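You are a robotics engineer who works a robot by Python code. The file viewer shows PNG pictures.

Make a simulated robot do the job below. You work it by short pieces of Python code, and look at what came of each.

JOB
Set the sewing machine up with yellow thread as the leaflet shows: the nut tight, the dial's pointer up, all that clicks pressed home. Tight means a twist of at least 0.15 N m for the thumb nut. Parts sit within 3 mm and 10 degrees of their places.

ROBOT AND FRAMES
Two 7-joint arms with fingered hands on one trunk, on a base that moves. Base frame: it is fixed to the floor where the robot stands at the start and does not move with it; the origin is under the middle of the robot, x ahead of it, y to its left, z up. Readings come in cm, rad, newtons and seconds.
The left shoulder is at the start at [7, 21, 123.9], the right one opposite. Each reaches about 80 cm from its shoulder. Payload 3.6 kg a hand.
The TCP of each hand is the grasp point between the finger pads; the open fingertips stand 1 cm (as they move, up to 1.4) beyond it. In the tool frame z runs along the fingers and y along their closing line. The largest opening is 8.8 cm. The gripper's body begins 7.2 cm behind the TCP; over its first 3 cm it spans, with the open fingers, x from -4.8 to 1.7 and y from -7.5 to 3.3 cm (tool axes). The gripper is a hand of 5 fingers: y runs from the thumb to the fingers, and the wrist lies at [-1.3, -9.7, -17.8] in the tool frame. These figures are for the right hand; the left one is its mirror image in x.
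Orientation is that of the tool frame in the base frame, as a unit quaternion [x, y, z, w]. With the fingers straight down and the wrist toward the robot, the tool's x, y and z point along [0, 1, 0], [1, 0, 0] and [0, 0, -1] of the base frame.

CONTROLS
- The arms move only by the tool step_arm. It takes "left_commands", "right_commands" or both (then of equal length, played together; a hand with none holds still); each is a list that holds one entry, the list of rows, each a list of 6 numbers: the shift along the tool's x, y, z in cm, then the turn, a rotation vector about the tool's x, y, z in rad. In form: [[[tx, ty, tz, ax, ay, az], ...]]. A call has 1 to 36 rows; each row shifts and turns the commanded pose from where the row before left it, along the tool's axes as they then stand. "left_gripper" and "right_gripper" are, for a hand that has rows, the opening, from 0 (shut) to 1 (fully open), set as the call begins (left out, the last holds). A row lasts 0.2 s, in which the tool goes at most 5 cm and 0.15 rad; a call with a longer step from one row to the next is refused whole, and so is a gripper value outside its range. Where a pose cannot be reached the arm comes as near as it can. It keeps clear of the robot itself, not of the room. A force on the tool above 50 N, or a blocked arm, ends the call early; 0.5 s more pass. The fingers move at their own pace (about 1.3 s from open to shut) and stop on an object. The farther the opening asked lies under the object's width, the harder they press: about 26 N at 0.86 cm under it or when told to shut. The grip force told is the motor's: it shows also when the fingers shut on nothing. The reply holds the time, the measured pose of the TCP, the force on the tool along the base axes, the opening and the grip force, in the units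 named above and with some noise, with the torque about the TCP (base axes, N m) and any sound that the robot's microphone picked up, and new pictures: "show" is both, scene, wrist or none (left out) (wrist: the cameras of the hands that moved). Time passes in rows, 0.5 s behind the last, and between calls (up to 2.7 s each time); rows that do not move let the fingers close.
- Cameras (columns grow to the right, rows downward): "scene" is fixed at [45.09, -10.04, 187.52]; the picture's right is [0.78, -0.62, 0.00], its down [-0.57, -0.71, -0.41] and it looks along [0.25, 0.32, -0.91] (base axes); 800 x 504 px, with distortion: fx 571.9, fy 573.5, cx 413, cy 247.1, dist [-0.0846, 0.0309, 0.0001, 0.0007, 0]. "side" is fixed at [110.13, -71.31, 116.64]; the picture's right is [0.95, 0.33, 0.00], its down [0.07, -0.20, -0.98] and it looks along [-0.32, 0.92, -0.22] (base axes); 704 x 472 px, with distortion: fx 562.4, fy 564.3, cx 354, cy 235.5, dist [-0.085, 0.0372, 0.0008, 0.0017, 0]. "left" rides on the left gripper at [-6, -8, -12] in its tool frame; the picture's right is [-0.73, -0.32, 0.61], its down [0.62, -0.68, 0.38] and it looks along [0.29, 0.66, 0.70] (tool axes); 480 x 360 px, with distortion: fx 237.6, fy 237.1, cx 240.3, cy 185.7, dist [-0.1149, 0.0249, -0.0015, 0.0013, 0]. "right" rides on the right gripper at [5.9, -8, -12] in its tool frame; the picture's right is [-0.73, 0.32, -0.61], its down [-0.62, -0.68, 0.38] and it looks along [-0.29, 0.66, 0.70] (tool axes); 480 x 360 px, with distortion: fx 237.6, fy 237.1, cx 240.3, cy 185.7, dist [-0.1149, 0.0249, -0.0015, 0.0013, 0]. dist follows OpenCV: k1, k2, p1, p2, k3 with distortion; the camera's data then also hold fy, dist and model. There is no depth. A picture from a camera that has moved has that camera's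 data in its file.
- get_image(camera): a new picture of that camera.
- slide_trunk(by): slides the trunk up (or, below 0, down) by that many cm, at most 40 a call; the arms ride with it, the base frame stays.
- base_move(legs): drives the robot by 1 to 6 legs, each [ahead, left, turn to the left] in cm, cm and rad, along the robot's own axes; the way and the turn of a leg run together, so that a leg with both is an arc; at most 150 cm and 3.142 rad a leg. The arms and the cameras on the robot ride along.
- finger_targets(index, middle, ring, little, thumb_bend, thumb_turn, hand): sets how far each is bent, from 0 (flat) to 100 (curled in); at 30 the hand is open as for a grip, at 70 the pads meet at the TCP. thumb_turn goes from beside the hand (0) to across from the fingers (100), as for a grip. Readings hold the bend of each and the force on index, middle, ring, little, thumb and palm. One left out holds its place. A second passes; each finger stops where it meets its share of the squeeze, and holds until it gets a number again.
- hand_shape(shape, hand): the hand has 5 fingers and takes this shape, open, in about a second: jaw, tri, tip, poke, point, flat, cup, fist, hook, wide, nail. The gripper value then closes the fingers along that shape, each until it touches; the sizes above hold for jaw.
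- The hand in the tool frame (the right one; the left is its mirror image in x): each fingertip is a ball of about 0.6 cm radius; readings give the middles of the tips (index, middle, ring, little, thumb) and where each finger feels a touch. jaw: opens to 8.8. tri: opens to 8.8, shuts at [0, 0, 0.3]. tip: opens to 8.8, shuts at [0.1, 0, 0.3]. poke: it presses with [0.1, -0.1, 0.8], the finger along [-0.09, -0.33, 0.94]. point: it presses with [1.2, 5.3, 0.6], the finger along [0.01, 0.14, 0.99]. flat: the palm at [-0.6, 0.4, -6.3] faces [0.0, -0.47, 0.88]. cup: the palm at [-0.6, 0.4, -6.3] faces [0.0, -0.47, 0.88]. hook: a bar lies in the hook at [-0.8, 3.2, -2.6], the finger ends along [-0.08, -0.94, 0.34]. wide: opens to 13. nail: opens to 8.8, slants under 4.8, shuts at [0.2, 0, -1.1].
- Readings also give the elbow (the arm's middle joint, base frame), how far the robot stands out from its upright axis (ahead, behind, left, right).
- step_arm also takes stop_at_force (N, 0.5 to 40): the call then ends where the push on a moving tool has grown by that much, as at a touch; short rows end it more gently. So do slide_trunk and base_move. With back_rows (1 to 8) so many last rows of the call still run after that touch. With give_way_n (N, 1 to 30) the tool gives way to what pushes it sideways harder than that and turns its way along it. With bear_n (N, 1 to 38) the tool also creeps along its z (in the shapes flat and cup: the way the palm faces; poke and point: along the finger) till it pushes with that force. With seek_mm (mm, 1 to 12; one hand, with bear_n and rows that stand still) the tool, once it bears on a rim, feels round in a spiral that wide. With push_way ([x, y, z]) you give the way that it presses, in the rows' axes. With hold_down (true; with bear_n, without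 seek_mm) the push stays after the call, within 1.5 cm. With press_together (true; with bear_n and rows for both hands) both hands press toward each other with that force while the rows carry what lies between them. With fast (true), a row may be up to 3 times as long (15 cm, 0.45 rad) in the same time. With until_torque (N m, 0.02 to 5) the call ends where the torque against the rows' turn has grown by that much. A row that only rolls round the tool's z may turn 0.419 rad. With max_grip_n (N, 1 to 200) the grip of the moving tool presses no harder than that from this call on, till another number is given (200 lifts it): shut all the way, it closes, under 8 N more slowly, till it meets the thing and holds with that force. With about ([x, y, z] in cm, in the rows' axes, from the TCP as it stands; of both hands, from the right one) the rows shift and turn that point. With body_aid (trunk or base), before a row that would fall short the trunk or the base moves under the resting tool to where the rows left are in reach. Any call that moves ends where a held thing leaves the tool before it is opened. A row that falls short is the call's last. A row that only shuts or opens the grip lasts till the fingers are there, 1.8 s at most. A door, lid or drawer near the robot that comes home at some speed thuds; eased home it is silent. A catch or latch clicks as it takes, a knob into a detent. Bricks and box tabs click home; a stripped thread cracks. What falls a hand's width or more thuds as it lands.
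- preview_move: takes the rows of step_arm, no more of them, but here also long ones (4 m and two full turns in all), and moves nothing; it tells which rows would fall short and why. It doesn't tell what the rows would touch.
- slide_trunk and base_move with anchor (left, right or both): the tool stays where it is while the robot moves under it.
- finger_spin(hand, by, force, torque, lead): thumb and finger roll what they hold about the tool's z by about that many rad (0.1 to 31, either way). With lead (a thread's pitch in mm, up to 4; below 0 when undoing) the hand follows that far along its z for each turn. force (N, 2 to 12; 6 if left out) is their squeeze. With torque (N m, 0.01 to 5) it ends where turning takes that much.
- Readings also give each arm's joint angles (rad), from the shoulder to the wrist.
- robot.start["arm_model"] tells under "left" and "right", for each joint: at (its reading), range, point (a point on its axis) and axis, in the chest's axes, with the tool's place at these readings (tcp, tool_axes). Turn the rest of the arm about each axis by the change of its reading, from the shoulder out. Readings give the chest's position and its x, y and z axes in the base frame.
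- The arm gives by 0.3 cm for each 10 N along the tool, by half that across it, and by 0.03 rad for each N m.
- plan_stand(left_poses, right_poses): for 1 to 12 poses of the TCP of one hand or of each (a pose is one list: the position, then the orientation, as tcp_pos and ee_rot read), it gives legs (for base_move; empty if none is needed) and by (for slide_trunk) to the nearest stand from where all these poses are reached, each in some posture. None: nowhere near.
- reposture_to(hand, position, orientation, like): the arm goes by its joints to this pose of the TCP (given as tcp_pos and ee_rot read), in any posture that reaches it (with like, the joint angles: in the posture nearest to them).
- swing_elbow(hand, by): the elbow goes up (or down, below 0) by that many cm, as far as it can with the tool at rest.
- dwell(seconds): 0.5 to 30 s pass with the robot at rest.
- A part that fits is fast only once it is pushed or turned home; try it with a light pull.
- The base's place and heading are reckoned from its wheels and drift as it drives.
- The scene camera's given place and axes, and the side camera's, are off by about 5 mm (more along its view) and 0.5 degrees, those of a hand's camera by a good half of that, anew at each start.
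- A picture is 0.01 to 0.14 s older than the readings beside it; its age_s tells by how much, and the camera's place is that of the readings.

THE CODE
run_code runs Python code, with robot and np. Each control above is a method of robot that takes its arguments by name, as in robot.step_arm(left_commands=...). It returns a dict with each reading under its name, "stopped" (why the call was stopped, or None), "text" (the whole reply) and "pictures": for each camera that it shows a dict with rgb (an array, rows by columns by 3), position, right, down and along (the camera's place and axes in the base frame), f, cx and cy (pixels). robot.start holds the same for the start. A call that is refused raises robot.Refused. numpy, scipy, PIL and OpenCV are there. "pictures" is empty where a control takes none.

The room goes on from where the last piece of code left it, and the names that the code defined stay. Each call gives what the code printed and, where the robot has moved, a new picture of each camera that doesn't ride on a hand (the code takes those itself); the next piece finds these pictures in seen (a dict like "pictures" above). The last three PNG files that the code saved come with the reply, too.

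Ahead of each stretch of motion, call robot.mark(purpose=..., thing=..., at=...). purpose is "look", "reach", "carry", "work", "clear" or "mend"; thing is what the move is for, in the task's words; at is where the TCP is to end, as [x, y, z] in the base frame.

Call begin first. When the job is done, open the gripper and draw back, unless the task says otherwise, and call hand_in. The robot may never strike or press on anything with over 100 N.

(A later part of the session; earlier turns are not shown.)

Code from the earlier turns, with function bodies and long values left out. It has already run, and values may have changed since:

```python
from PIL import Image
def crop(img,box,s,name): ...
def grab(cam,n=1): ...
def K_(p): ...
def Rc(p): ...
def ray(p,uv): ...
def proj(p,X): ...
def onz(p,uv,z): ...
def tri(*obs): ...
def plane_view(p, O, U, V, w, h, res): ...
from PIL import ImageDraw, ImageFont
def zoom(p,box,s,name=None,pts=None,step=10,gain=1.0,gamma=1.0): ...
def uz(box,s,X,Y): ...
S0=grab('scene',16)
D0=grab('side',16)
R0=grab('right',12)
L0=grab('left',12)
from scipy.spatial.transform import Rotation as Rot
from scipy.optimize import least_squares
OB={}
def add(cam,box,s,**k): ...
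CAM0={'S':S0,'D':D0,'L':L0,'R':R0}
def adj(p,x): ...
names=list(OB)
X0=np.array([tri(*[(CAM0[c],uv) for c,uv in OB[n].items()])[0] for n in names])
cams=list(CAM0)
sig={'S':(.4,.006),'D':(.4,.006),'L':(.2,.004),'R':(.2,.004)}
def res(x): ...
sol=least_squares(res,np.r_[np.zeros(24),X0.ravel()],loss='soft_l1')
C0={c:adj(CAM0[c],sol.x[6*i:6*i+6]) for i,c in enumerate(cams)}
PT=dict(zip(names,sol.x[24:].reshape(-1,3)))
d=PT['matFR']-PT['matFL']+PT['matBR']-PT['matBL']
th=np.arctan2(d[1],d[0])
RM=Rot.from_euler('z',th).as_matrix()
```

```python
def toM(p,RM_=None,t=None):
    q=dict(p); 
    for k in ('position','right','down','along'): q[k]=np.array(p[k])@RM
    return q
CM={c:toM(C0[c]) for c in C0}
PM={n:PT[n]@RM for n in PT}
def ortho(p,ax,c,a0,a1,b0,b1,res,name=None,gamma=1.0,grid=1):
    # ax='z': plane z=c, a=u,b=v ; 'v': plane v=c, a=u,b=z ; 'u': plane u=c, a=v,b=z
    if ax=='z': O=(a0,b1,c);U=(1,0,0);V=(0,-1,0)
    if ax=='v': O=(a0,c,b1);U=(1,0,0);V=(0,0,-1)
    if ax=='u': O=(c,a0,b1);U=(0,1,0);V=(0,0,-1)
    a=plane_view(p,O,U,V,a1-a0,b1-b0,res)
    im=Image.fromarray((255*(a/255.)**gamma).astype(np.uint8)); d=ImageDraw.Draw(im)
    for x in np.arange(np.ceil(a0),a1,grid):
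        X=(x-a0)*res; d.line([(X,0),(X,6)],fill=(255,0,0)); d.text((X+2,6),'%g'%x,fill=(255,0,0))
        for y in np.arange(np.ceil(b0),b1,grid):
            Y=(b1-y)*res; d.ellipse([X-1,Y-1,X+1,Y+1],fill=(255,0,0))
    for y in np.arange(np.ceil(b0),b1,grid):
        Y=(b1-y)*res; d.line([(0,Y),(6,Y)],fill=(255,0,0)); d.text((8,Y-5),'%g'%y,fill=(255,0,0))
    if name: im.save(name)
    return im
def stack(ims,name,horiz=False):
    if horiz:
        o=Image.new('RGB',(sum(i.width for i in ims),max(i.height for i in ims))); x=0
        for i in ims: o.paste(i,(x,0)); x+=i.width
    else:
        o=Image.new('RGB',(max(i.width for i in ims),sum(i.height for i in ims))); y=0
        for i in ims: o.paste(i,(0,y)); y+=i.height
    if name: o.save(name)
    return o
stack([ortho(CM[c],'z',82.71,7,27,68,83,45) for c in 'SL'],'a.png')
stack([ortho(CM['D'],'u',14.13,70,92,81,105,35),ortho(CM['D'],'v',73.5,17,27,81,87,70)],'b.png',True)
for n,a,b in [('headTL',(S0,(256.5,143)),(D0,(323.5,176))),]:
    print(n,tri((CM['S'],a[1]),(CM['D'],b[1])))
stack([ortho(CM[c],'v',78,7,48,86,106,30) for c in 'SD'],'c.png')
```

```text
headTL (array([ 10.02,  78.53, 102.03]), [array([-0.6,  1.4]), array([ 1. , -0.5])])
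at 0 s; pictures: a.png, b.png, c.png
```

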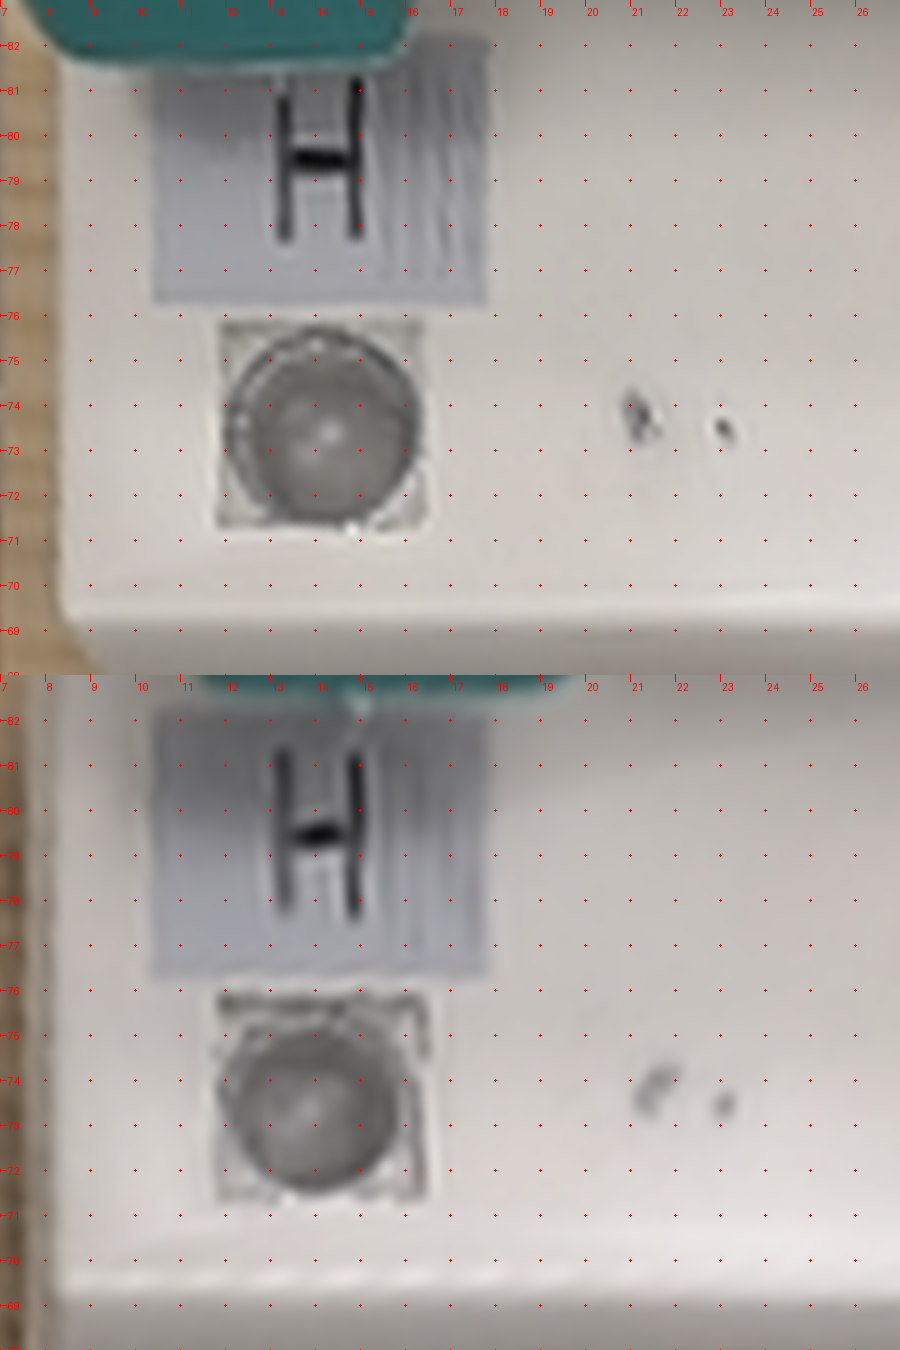

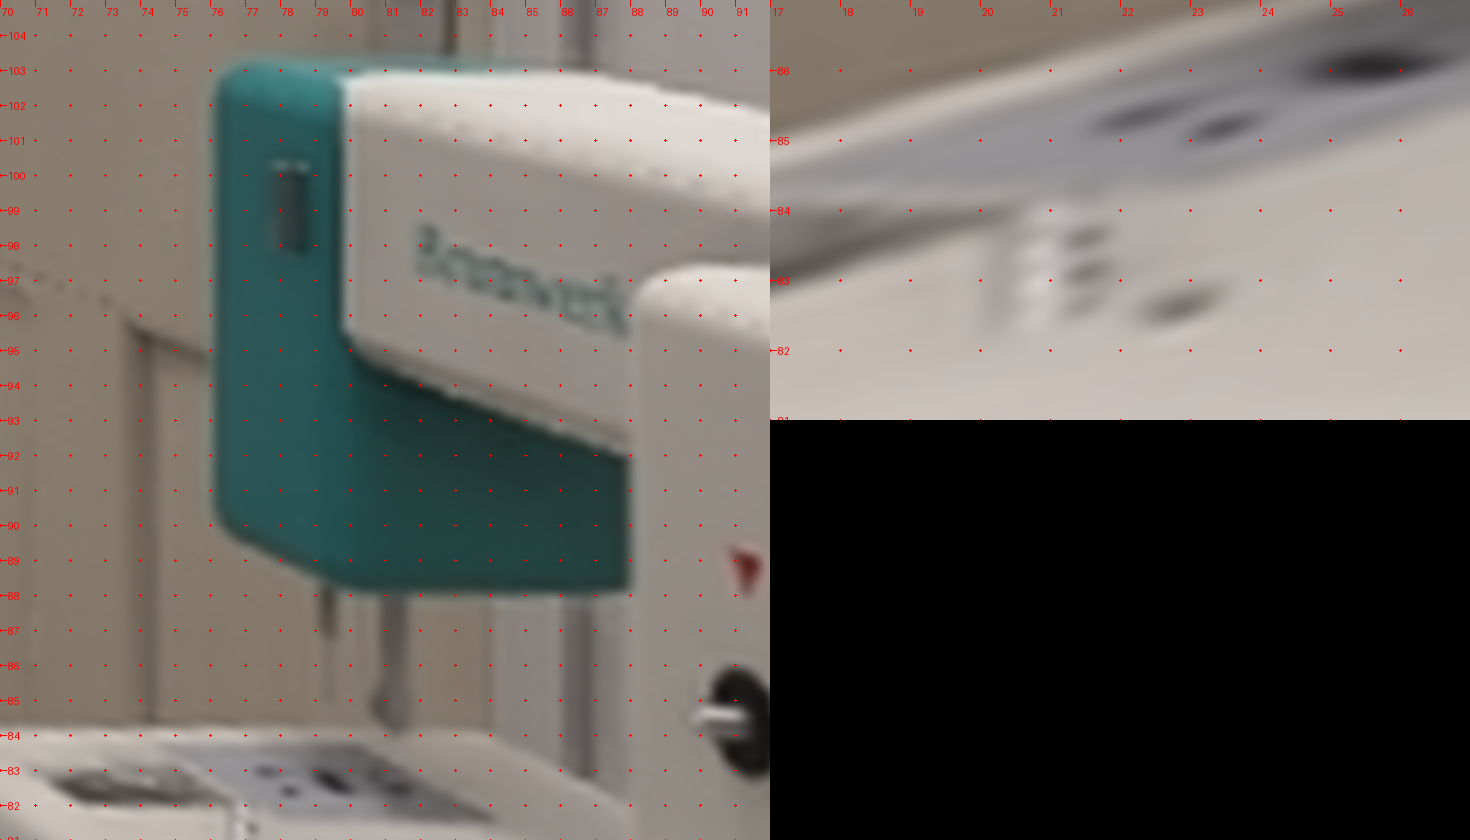

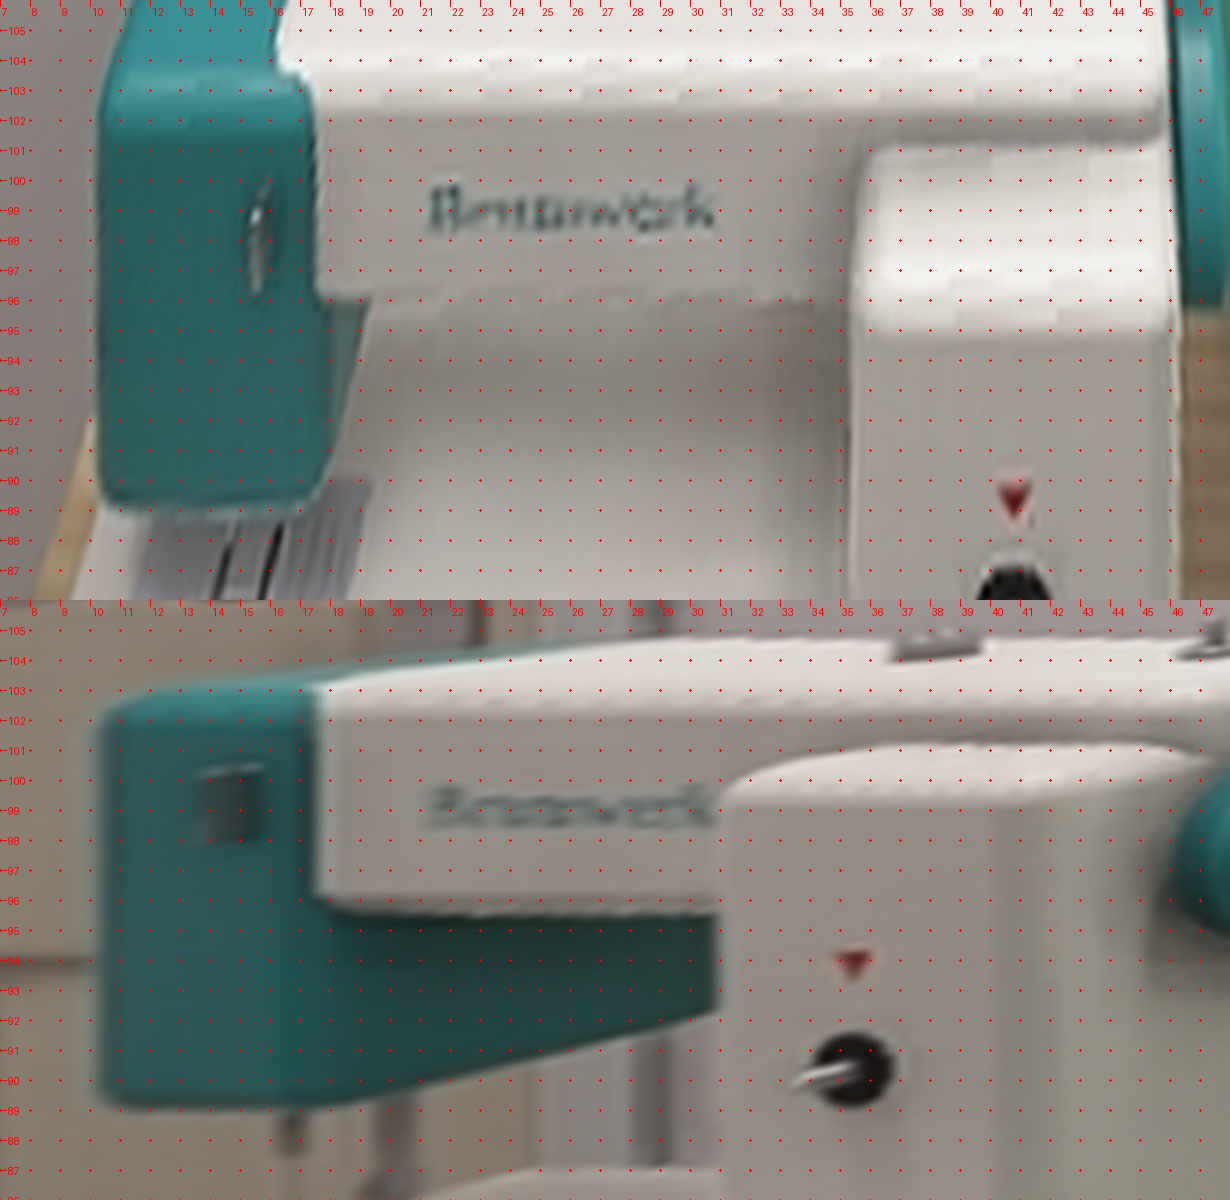

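```python
AM=robot.start['arm_model']
def fk(hand,q,full=False):
    m=AM[hand]; R=np.eye(3); t=np.zeros(3); pts=[]; axs=[]
    for i in range(7):
        a=np.array(m['axis'][i]); a=a/np.linalg.norm(a); p=np.array(m['point'][i])
        pts.append(R@p+t); axs.append(R@a)
        ang=q[i]-m['at'][i]; Kx=np.array([[0,-a[2],a[1]],[a[2],0,-a[0]],[-a[1],a[0],0]])
        Ri=np.eye(3)+np.sin(ang)*Kx+(1-np.cos(ang))*Kx@Kx
        t=R@(p-Ri@p)+t; R=R@Ri
    P=R@np.array(m['tcp'])+t; RR=R@np.array(m['tool_axes']).T
    return (P,RR,np.array(pts),np.array(axs)) if full else (P,RR)
def ik(hand,P,R,q0,it=60,center=0.05):
    rg=np.array(AM[hand]['range']); q=np.array(q0,float); mid=rg.mean(1); half=(rg[:,1]-rg[:,0])/2
    for k in range(it):
        p,r,pts,axs=fk(hand,q,True)
        e=np.r_[(P-p)/30,Rot.from_matrix(R@r.T).as_rotvec()]
        J=np.r_[np.cross(axs,p-pts).T/30,axs.T]
        Jp=J.T@np.linalg.inv(J@J.T+1e-3*np.eye(6))
        x=(q-mid)/half; g=-(x**7)*4/half
        dq=Jp@e+(np.eye(7)-Jp@J)@g*(center if k<it-8 else 0)*4
        dq*=min(1,0.4/max(1e-9,np.abs(dq).max())); q=np.clip(q+dq,rg[:,0],rg[:,1])
    p,r=fk(hand,q); err=np.linalg.norm(P-p)+30*np.linalg.norm(Rot.from_matrix(R@r.T).as_rotvec())
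    return q,err,np.minimum(q-rg[:,0],rg[:,1]-q).min()
def Rdown(yaw_deg):  # tool z down, tool y along azimuth yaw (0=+u, 90=+v) in M frame
    a=np.radians(yaw_deg); y=np.array([np.cos(a),np.sin(a),0]); z=np.array([0,0,-1.]); return np.c_[np.cross(y,z),y,z]
def Ryz(y,z):
    z=np.array(z,float); z/=np.linalg.norm(z); y=np.array(y,float); y-=z*(y@z); y/=np.linalg.norm(y); return np.c_[np.cross(y,z),y,z]
def chest(stand):
    u,v,hd,z=stand; return np.array([u,v,z]),Rot.from_euler('z',hd,degrees=True).as_matrix()
rng=np.random.default_rng(0)
SEED={'left':[np.array(robot.start['left_joint angles']),np.array([0.3,0.8,-0.5,1.5,1.0,-0.8,0.5])],'right':[np.array(robot.start['right_joint angles'])]}
def best(hand,P,R,stand,n=5):
    c,Rc_=chest(stand); Pl=Rc_.T@(np.array(P)-c); Rl=Rc_.T@R; out=[]
    rg=np.array(AM[hand]['range'])
    for i in range(n):
        q0=rg.mean(1)+(rng.random(7)-.5)*(rg[:,1]-rg[:,0])*.7
        q,e,m=ik(hand,Pl,Rl,q0,40)
        if e<0.3: out.append((m,q))
    out.sort(key=lambda a:-a[0]); return out
import time; t=time.time()
for hand in ('left','right'):
    p,r,pts,axs=fk(hand,np.zeros(7),True); print(hand,p,'\n',r,'\n',pts,'\n',axs)
st=(26,18,90,124)
for hand in ('left','right'):
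  for P in [(14,73.5,83),(31.6,82.2,110),(37,57,77)]:
    for yaw in (0,45,90,135,180):
        o=best(hand,P,Rdown(yaw),st,4); print(hand,P,yaw,[(round(m,2),q.round(1).tolist()) for m,q in o[:2]])
print(time.time()-t)
```

```text
left [  3.93  19.72 -79.77] 
 [[ 0.   0.8 -0.6]
 [ 1.   0.   0. ]
 [ 0.  -0.6 -0.8]] 
 [[  6.74  14.07   0.05]
 [  6.74  20.87   0.06]
 [  6.75  20.89  -9.14]
 [  9.71  20.91 -30.61]
 [  6.82  20.93 -39.94]
 [  6.86  20.95 -59.74]
 [  6.87  20.96 -65.23]] 
 [[ 0. -1. -0.]
 [ 1. -0.  0.]
 [-0. -0.  1.]
 [-0. -1. -0.]
 [-0. -0.  1.]
 [-0. -1. -0.]
 [-0. -0.  1.]]
right [  3.94 -19.83 -79.82] 
 [[-0.   0.8 -0.6]
 [ 1.   0.   0. ]
 [ 0.  -0.6 -0.8]] 
 [[  6.74 -14.4    0.01]
 [  6.74 -21.19   0.  ]
 [  6.76 -21.18  -9.2 ]
 [  9.73 -21.16 -30.67]
 [  6.83 -21.14 -39.98]
 [  6.87 -21.12 -59.79]
 [  6.88 -21.11 -65.29]] 
 [[ 0. -1. -0.]
 [-1.  0. -0.]
 [ 0.  0. -1.]
 [-0. -1. -0.]
 [ 0.  0. -1.]
 [ 0. -1. -0.]
 [ 0.  0. -1.]]
left (14, 73.5, 83) 0 [(np.float64(0.57), [1.3, 0.5, -1.8, 1.0, -0.8, 0.8, 1.7]), (np.float64(0.09), [1.5, -0.3, 2.5, 1.0, 1.6, 1.2, 0.7])]
left (14, 73.5, 83) 45 [(np.float64(0.26), [0.5, 0.4, -0.5, 1.4, -2.4, 1.1, 2.7]), (np.float64(0.21), [1.4, 0.6, -2.1, 1.4, -1.9, 0.3, -2.8])]
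left (14, 73.5, 83) 90 [(np.float64(0.4), [1.1, 0.6, -1.7, 1.6, 0.5, -1.0, 1.4]), (np.float64(0.34), [0.9, 0.6, -1.4, 1.6, 0.4, -1.1, 1.2])]
left (14, 73.5, 83) 135 []
left (14, 73.5, 83) 180 [(np.float64(0.04), [1.5, -0.1, -2.4, 0.9, -1.5, 1.4, -0.5])]
left (31.6, 82.2, 110) 0 []
left (31.6, 82.2, 110) 45 [(np.float64(0.45), [1.6, 0.2, -1.6, 1.0, 1.6, -1.0, 0.1])]
left (31.6, 82.2, 110) 90 [(np.float64(0.32), [1.8, 0.0, -1.9, 1.1, 1.4, -1.1, 1.2])]
left (31.6, 82.2, 110) 135 []
left (31.6, 82.2, 110) 180 []
left (37, 57, 77) 0 [(np.float64(0.45), [0.6, 0.2, -1.2, 1.4, -2.2, 1.0, 2.5]), (np.float64(0.37), [0.5, 0.1, -1.0, 1.4, 0.9, -1.0, -0.7])]
left (37, 57, 77) 45 [(np.float64(0.49), [0.8, 0.2, -1.6, 1.6, 0.3, -0.9, 0.9]), (np.float64(0.37), [0.2, 0.1, -0.9, 1.6, 0.1, -1.0, 0.2])]
left (37, 57, 77) 90 [(np.float64(0.17), [0.0, -0.2, -0.8, 1.5, -0.6, -1.2, 0.9]), (np.float64(0.16), [1.2, -0.2, -2.3, 1.5, -2.6, 1.3, -0.9])]
left (37, 57, 77) 135 []
left (37, 57, 77) 180 []
right (14, 73.5, 83) 0 []
right (14, 73.5, 83) 45 []
right (14, 73.5, 83) 90 [(np.float64(0.26), [1.1, -0.1, -1.7, 1.0, 0.5, -1.1, 1.4]), (np.float64(0.22), [0.9, -0.2, -1.3, 1.0, 0.2, -1.2, 1.2])]
right (14, 73.5, 83) 135 [(np.float64(0.37), [0.8, -0.0, -1.1, 1.0, 0.6, -0.9, 0.2]), (np.float64(0.21), [0.6, -0.2, -0.7, 1.0, 0.3, -1.0, -0.1])]
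right (14, 73.5, 83) 180 [(np.float64(0.15), [1.1, -0.2, -1.4, 0.3, 1.8, -0.9, -1.3]), (np.float64(0.15), [1.1, -0.2, -1.3, 0.3, -1.4, 1.0, 1.9])]
right (31.6, 82.2, 110) 0 []
right (31.6, 82.2, 110) 45 [(np.float64(0.12), [2.0, -0.0, -2.3, 1.1, -1.4, 1.3, -1.4])]
right (31.6, 82.2, 110) 90 [(np.float64(0.32), [1.8, 0.3, -1.9, 1.4, 1.3, -1.1, 1.1])]
right (31.6, 82.2, 110) 135 [(np.float64(0.44), [1.6, 0.4, -1.6, 1.2, 1.6, -1.0, -0.0]), (np.float64(0.32), [1.5, 0.4, -1.4, 1.2, 1.5, -1.1, -0.0])]
right (31.6, 82.2, 110) 180 [(np.float64(0.09), [1.7, 0.1, -1.9, 0.5, -0.6, 1.3, 1.8]), (np.float64(0.05), [1.7, 0.2, -1.7, 0.5, 2.3, -1.4, -1.3])]
right (37, 57, 77) 0 [(np.float64(0.07), [1.5, -0.0, -2.5, 1.5, -1.6, 1.3, 0.1])]
right (37, 57, 77) 45 [(np.float64(0.1), [-0.2, -0.3, -0.3, 1.8, -0.9, -1.3, 1.0]), (np.float64(0.03), [1.4, 0.1, -2.5, 1.8, 0.8, -1.4, 2.9])]
right (37, 57, 77) 90 [(np.float64(0.29), [-0.2, 0.1, -0.4, 2.0, -0.2, -1.1, 0.5]), (np.float64(0.24), [-0.1, 0.3, -0.6, 2.0, -0.2, -1.2, 0.7])]
right (37, 57, 77) 135 [(np.float64(0.55), [0.1, 0.7, -0.8, 1.9, 0.5, -0.9, 0.0]), (np.float64(0.43), [-0.0, 0.5, -0.5, 1.9, 0.5, -1.0, -0.2])]
right (37, 57, 77) 180 []
5.528678894042969
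at 0 s; pictures: none, as the robot has not moved
```

```python
t39=np.radians(39)
TASK={'left':[('case',(37,57,77.5),Rdown(70)),('well',(14.15,73.57,83),Rdown(90)),('ybob',(22.8,55.5,77.4),Rdown(75)),('cover',(27.5,63.6,78),Rdown(90)),
 ('guide',(43.3,60,77),Rdown(0)),('stud',(21.2,73.5,84),Rdown(90)),('nut',(13,56.7,78),Rdown(85)),('foot',(18.4,65.3,78),Rdown(35)),
 ('bar',(13,81.3,84.6),Ryz((0,1,0),(np.cos(t39),0,-np.sin(t39)))),('spool',(8.8,58.1,80),Rdown(70)),('top',(31.6,82.2,114),Rdown(55))],
 'right':[('dial',(18.4,58.7,77.5),Rdown(140)),('shaft',(40.8,73,91.85),Ryz((np.cos(np.radians(-50)),0,np.sin(np.radians(-50))),(0,1,0))),('pin',(32.8,63.6,80),Rdown(125)),('sock',(31.6,82.2,107),Rdown(125)),('wind',(40.3,82.2,105),Rdown(125)),('felt',(27,57,77.6),Rdown(125)),('top',(31.6,82.2,114),Rdown(125))]}
for st in [(28,19,90,124),(32,19,90,124),(32,22,90,124),(36,20,90,124)]:
    print(st)
    for hand in TASK:
        s=''
        for n,P,R in TASK[hand]:
            o=[a for a in best(hand,P,R,st,8) if a[1][5]<0 or n=='shaft']
            s+=' %s %s'%(n,('%.2f(e%.1f)'%(o[0][0],o[0][1][3]) if o else '--'))
        print('  ',hand,s)
def toW(P,R): return list(RM@np.array(P,float))+list(Rot.from_matrix(RM@R).as_quat())
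print(robot.plan_stand(left_poses=[toW(P,R) for n,P,R in TASK['left']],right_poses=[toW(P,R) for n,P,R in TASK['right']]))
zoom(D0,(0,0,704,472),2,'a.png',step=50,gamma=0.7)
```

```text
(28, 19, 90, 124)
   left  case 0.25(e1.7) well 0.26(e1.6) ybob 0.32(e2.0) cover 0.21(e1.7) guide 0.43(e1.2) stud 0.18(e1.6) nut 0.33(e2.1) foot 0.88(e1.6) bar 0.64(e1.0) spool 0.44(e2.1) top 0.43(e1.2)
   right  dial 0.62(e1.6) shaft 0.12(e1.8) pin 0.62(e1.8) sock 0.46(e1.3) wind 0.46(e1.4) felt 0.43(e1.9) top 0.41(e1.3)
(32, 19, 90, 124)
   left  case 0.27(e1.8) well 0.48(e1.7) ybob 0.35(e2.0) cover 0.23(e1.8) guide 0.45(e1.3) stud 0.35(e1.6) nut 0.40(e2.1) foot 0.87(e1.6) bar 0.77(e0.9) spool 0.46(e2.1) top 0.42(e1.3)
   right  dial 0.43(e1.5) shaft 0.24(e1.7) pin 0.56(e1.8) sock 0.42(e1.3) wind 0.55(e1.4) felt 0.37(e1.8) top 0.46(e1.2)
(32, 22, 90, 124)
   left  case 0.28(e1.8) well 0.42(e1.8) ybob 0.37(e2.1) cover 0.24(e1.8) guide 0.51(e1.4) stud 0.20(e1.8) nut 0.37(e2.1) foot 0.55(e1.8) bar 0.50(e1.1) spool 0.39(e2.1) top 0.43(e1.4)
   right  dial 0.42(e1.6) shaft 0.24(e1.8) pin 0.37(e1.9) sock 0.47(e1.5) wind 0.45(e1.6) felt 0.31(e1.9) top 0.52(e1.4)
(36, 20, 90, 124)
   left  case 0.29(e1.9) well 0.37(e1.7) ybob 0.39(e2.1) cover 0.25(e1.8) guide 0.58(e1.4) stud 0.37(e1.7) nut 0.43(e2.1) foot 0.77(e1.7) bar 0.33(e0.9) spool 0.48(e2.0) top 0.39(e1.4)
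   right  dial 0.41(e1.4) shaft 0.18(e1.6) pin 0.43(e1.7) sock 0.46(e1.3) wind 0.48(e1.4) felt 0.35(e1.7) top 0.42(e1.2)
{'stopped': None, 'text': 'legs: [[45.0, 0.0, 0.0], [0.0, 0.0, 0.524]]\nby: 0.0', 'legs': [[45.0, 0.0, 0.0], [0.0, 0.0, 0.524]], 'by': 0.0, 'pictures': {}}
at 0 s; pictures: scene, side, a.png
```

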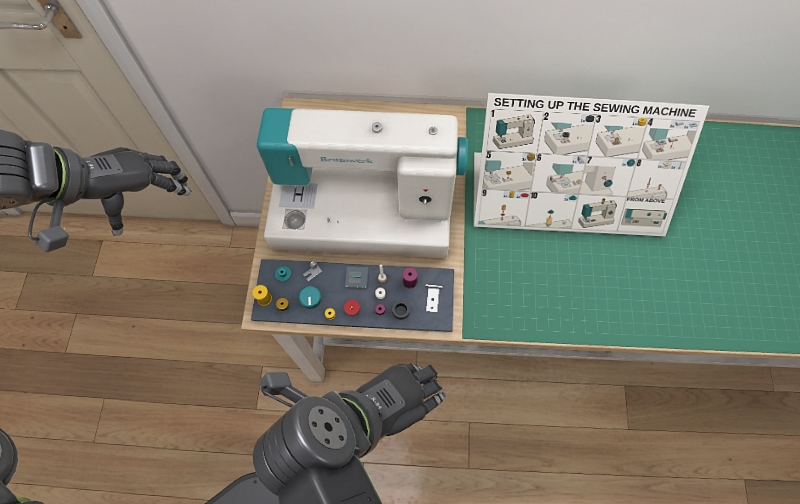

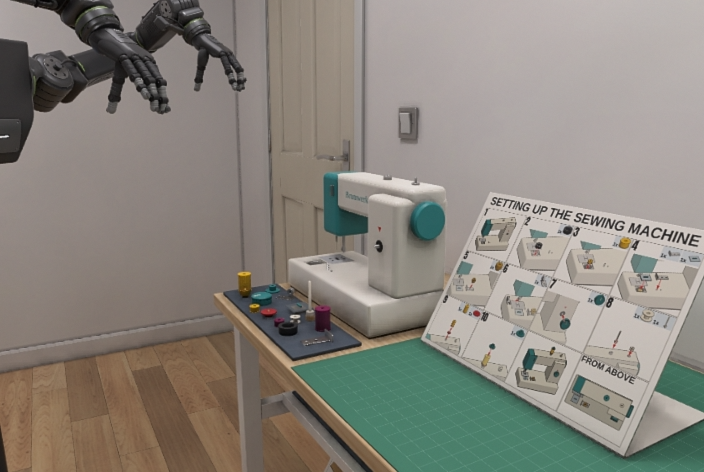

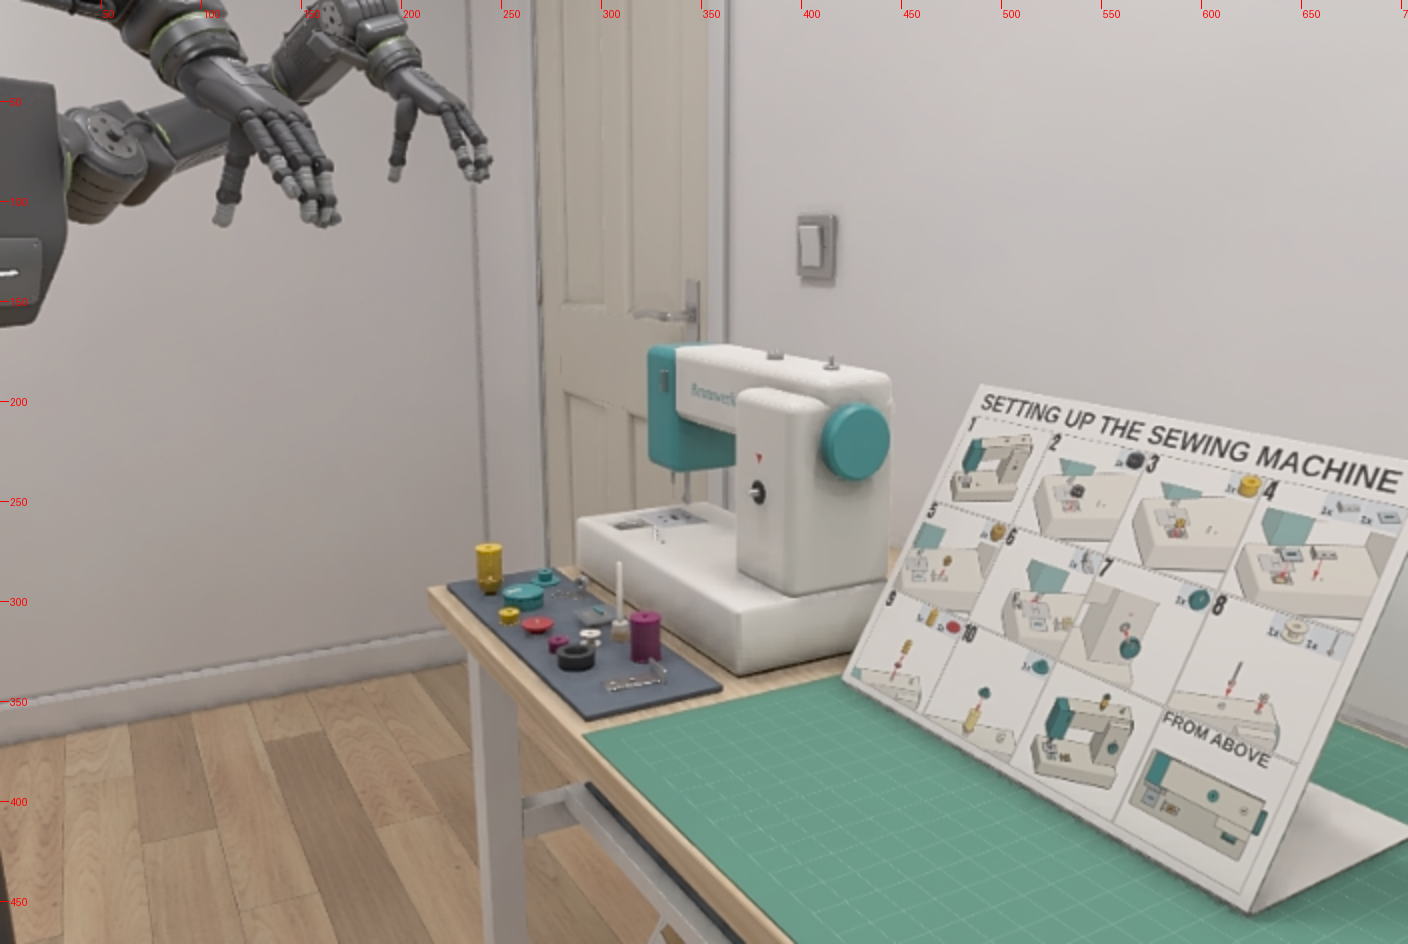

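```python
d=(RM@np.array([32,20,0.]))[:2]-np.array([-0.03,-0.23]); T=th+np.pi/2
V=np.array([[np.sin(T),-(1-np.cos(T))],[1-np.cos(T),np.sin(T)]])/T
leg=list(np.linalg.solve(V,d))+[T]; print(leg)
robot.mark(purpose='reach',thing='bobbin case',at=list(RM@np.array([37,57,84.])))
r=robot.base_move(legs=[[float(x) for x in leg]]); print(r['text']); LAST=r
L1=grab('left',8); R1=grab('right',8)
crop(L1['rgb'],(0,0,480,360),2.5,'a.png'); crop(R1['rgb'],(0,0,480,360),2.5,'b.png')
```

```text
[np.float64(32.47247006106259), np.float64(-21.384625394567728), np.float64(0.8473864071364027)]
clock: 2.7
left_tcp_pos: [34.98, 48.94, 122.55]
left_ee_rot: [0.353, 0.935, -0.001, 0.001]
left_wrist_force: [0.4, -0.6, 0.4]
left_moment: [0.0, 0.01, 0.02]
left_width: 8.77
left_finger_force: 0.1
left_shape: jaw
left_bend: [30.0, 30.0, 30.0, 30.0, 30.0, 97.0]
left_finger forces: [0.0, 0.0, 0.0, 0.1, 0.0, 0.0]
left_fingertips: [[-0.51, 4.94, 0.17], [0.9, 5.03, 0.25], [2.23, 4.99, -0.03], [3.68, 4.8, -1.61], [0.05, -5.08, 0.11]]
left_joint angles: [0.621, 1.859, -0.173, 2.149, 1.712, -1.251, 0.534]
left_elbow: [1.89, 30.79, 132.07]
right_tcp_pos: [70.27, 31.37, 118.02]
right_ee_rot: [0.354, 0.935, -0.001, 0.003]
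right_wrist_force: [0.5, 0.1, -0.5]
right_moment: [-0.05, 0.0, -0.01]
right_width: 8.77
right_finger_force: 0.0
right_shape: jaw
right_bend: [30.0, 30.0, 30.0, 30.0, 30.0, 97.0]
right_finger forces: [0.0, 0.0, 0.0, 0.0, 0.0, 0.1]
right_fingertips: [[0.46, 4.91, 0.21], [-0.89, 4.94, 0.29], [-2.33, 4.94, -0.01], [-3.62, 4.85, -1.63], [0.0, -5.1, 0.13]]
right_joint angles: [2.051, 0.391, -1.723, 1.866, -1.784, 1.414, -1.639]
right_elbow: [81.67, -1.21, 136.95]
trunk travel left (down, up): [-77.5, 16.5]
robot x, y, heading: [36.71, -5.69, 0.848]
stands out: [56.5, 26.7, 58.2, 35.7]
chest position: [36.91, -5.78, 123.89]
chest axes: [[0.6615, 0.7499, -0.001], [-0.7499, 0.6615, -0.002], [-0.0008, 0.0021, 1.0]]
at 3 s; pictures: scene, side, a.png, b.png
```

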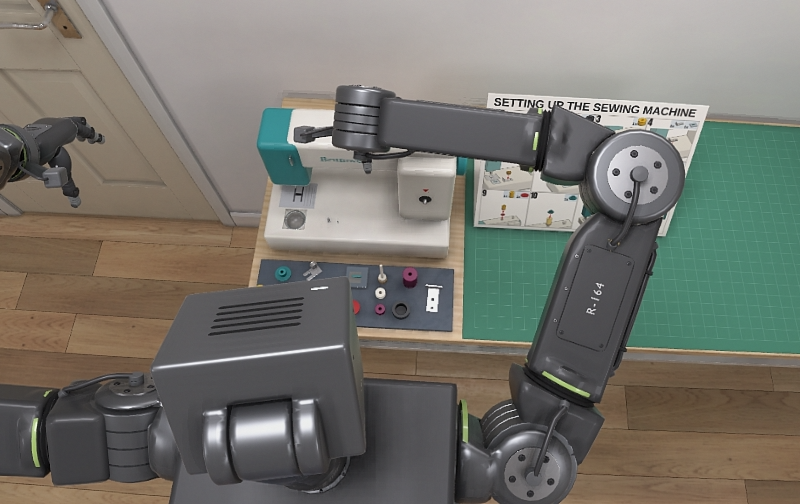

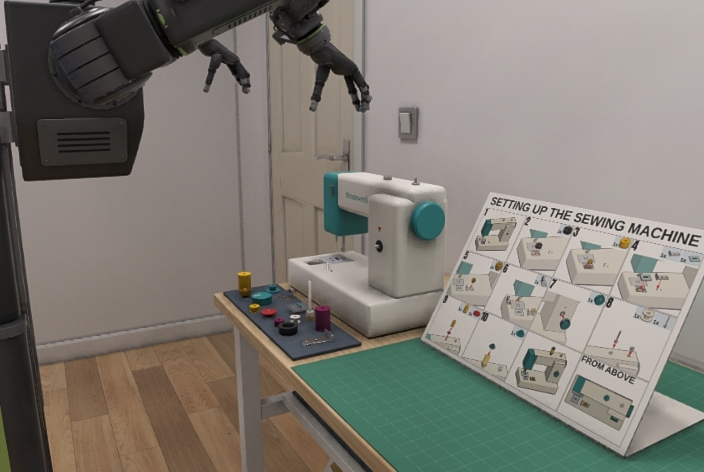

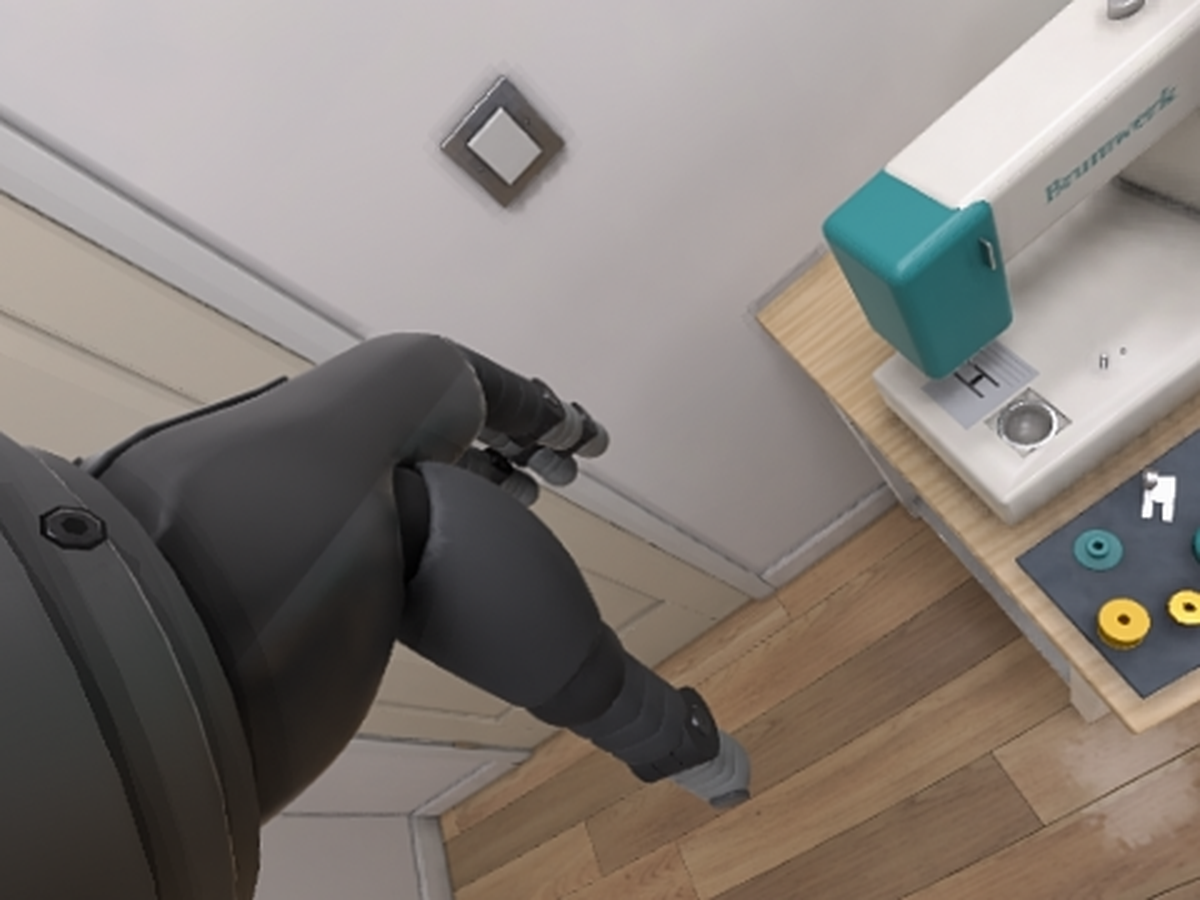

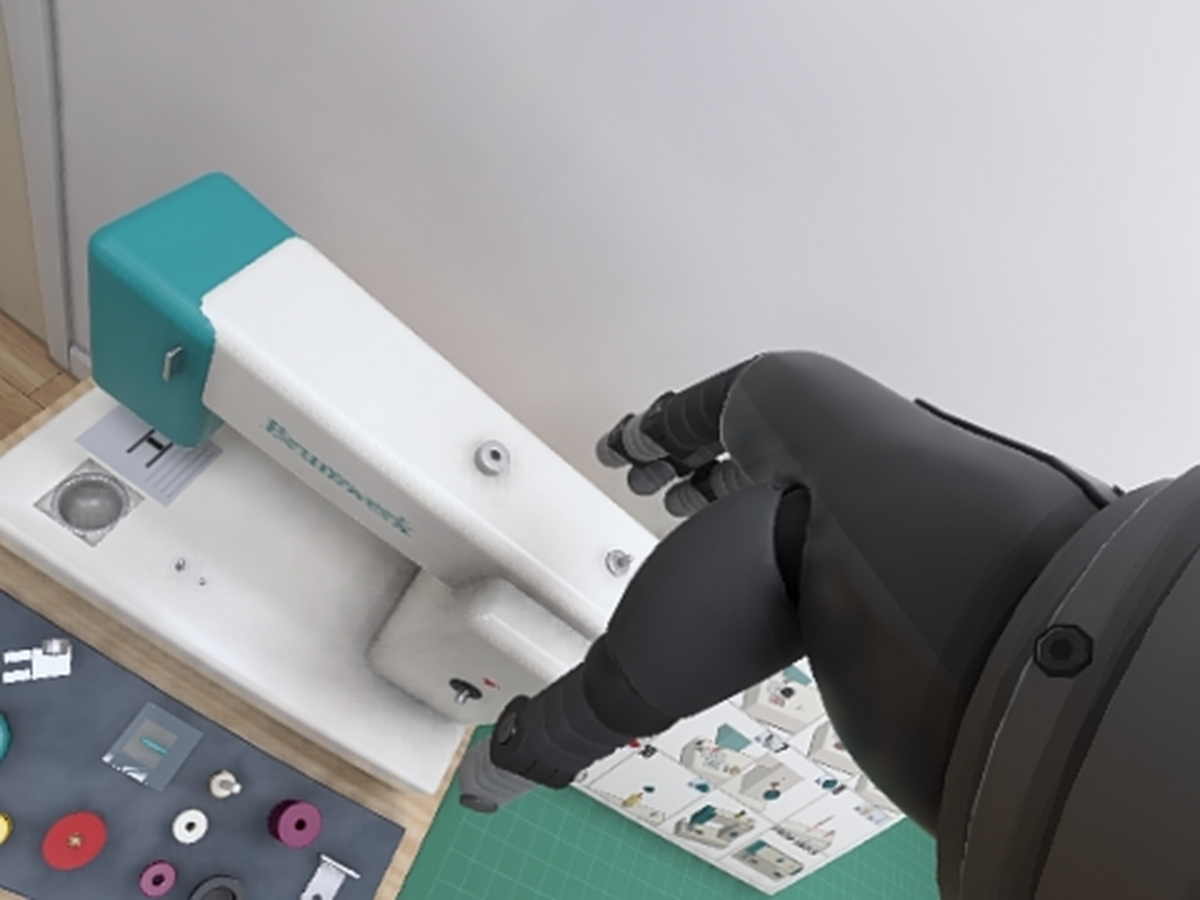

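```python
for i in range(4):
    g=robot.get_image(camera='right'); p=g['pictures']['right']; print(list(g.keys()),np.round(p['position'],3).tolist(),np.round(p['along'],4).tolist())
pp=np.array([PM[n] for n in PM])
zoom(R1,(0,155,110,290),10,'a.png',pts=proj(toM(R1),pp))
zoom(R1,(0,240,220,360),7,'b.png',pts=proj(toM(R1),pp))
zoom(L1,(365,120,480,290),8,'c.png',pts=proj(toM(L1),pp))
```

```text
['stopped', 'text', 'taken', 'pictures'] [60.44, 29.41, 130.06] [0.6523, 0.3005, -0.6959]
['stopped', 'text', 'taken', 'pictures'] [60.44, 29.41, 130.06] [0.6523, 0.3005, -0.6959]
['stopped', 'text', 'taken', 'pictures'] [60.44, 29.41, 130.06] [0.6523, 0.3005, -0.6959]
['stopped', 'text', 'taken', 'pictures'] [60.44, 29.41, 130.06] [0.6523, 0.3005, -0.6959]
at 3 s; pictures: a.png, b.png, c.png
```

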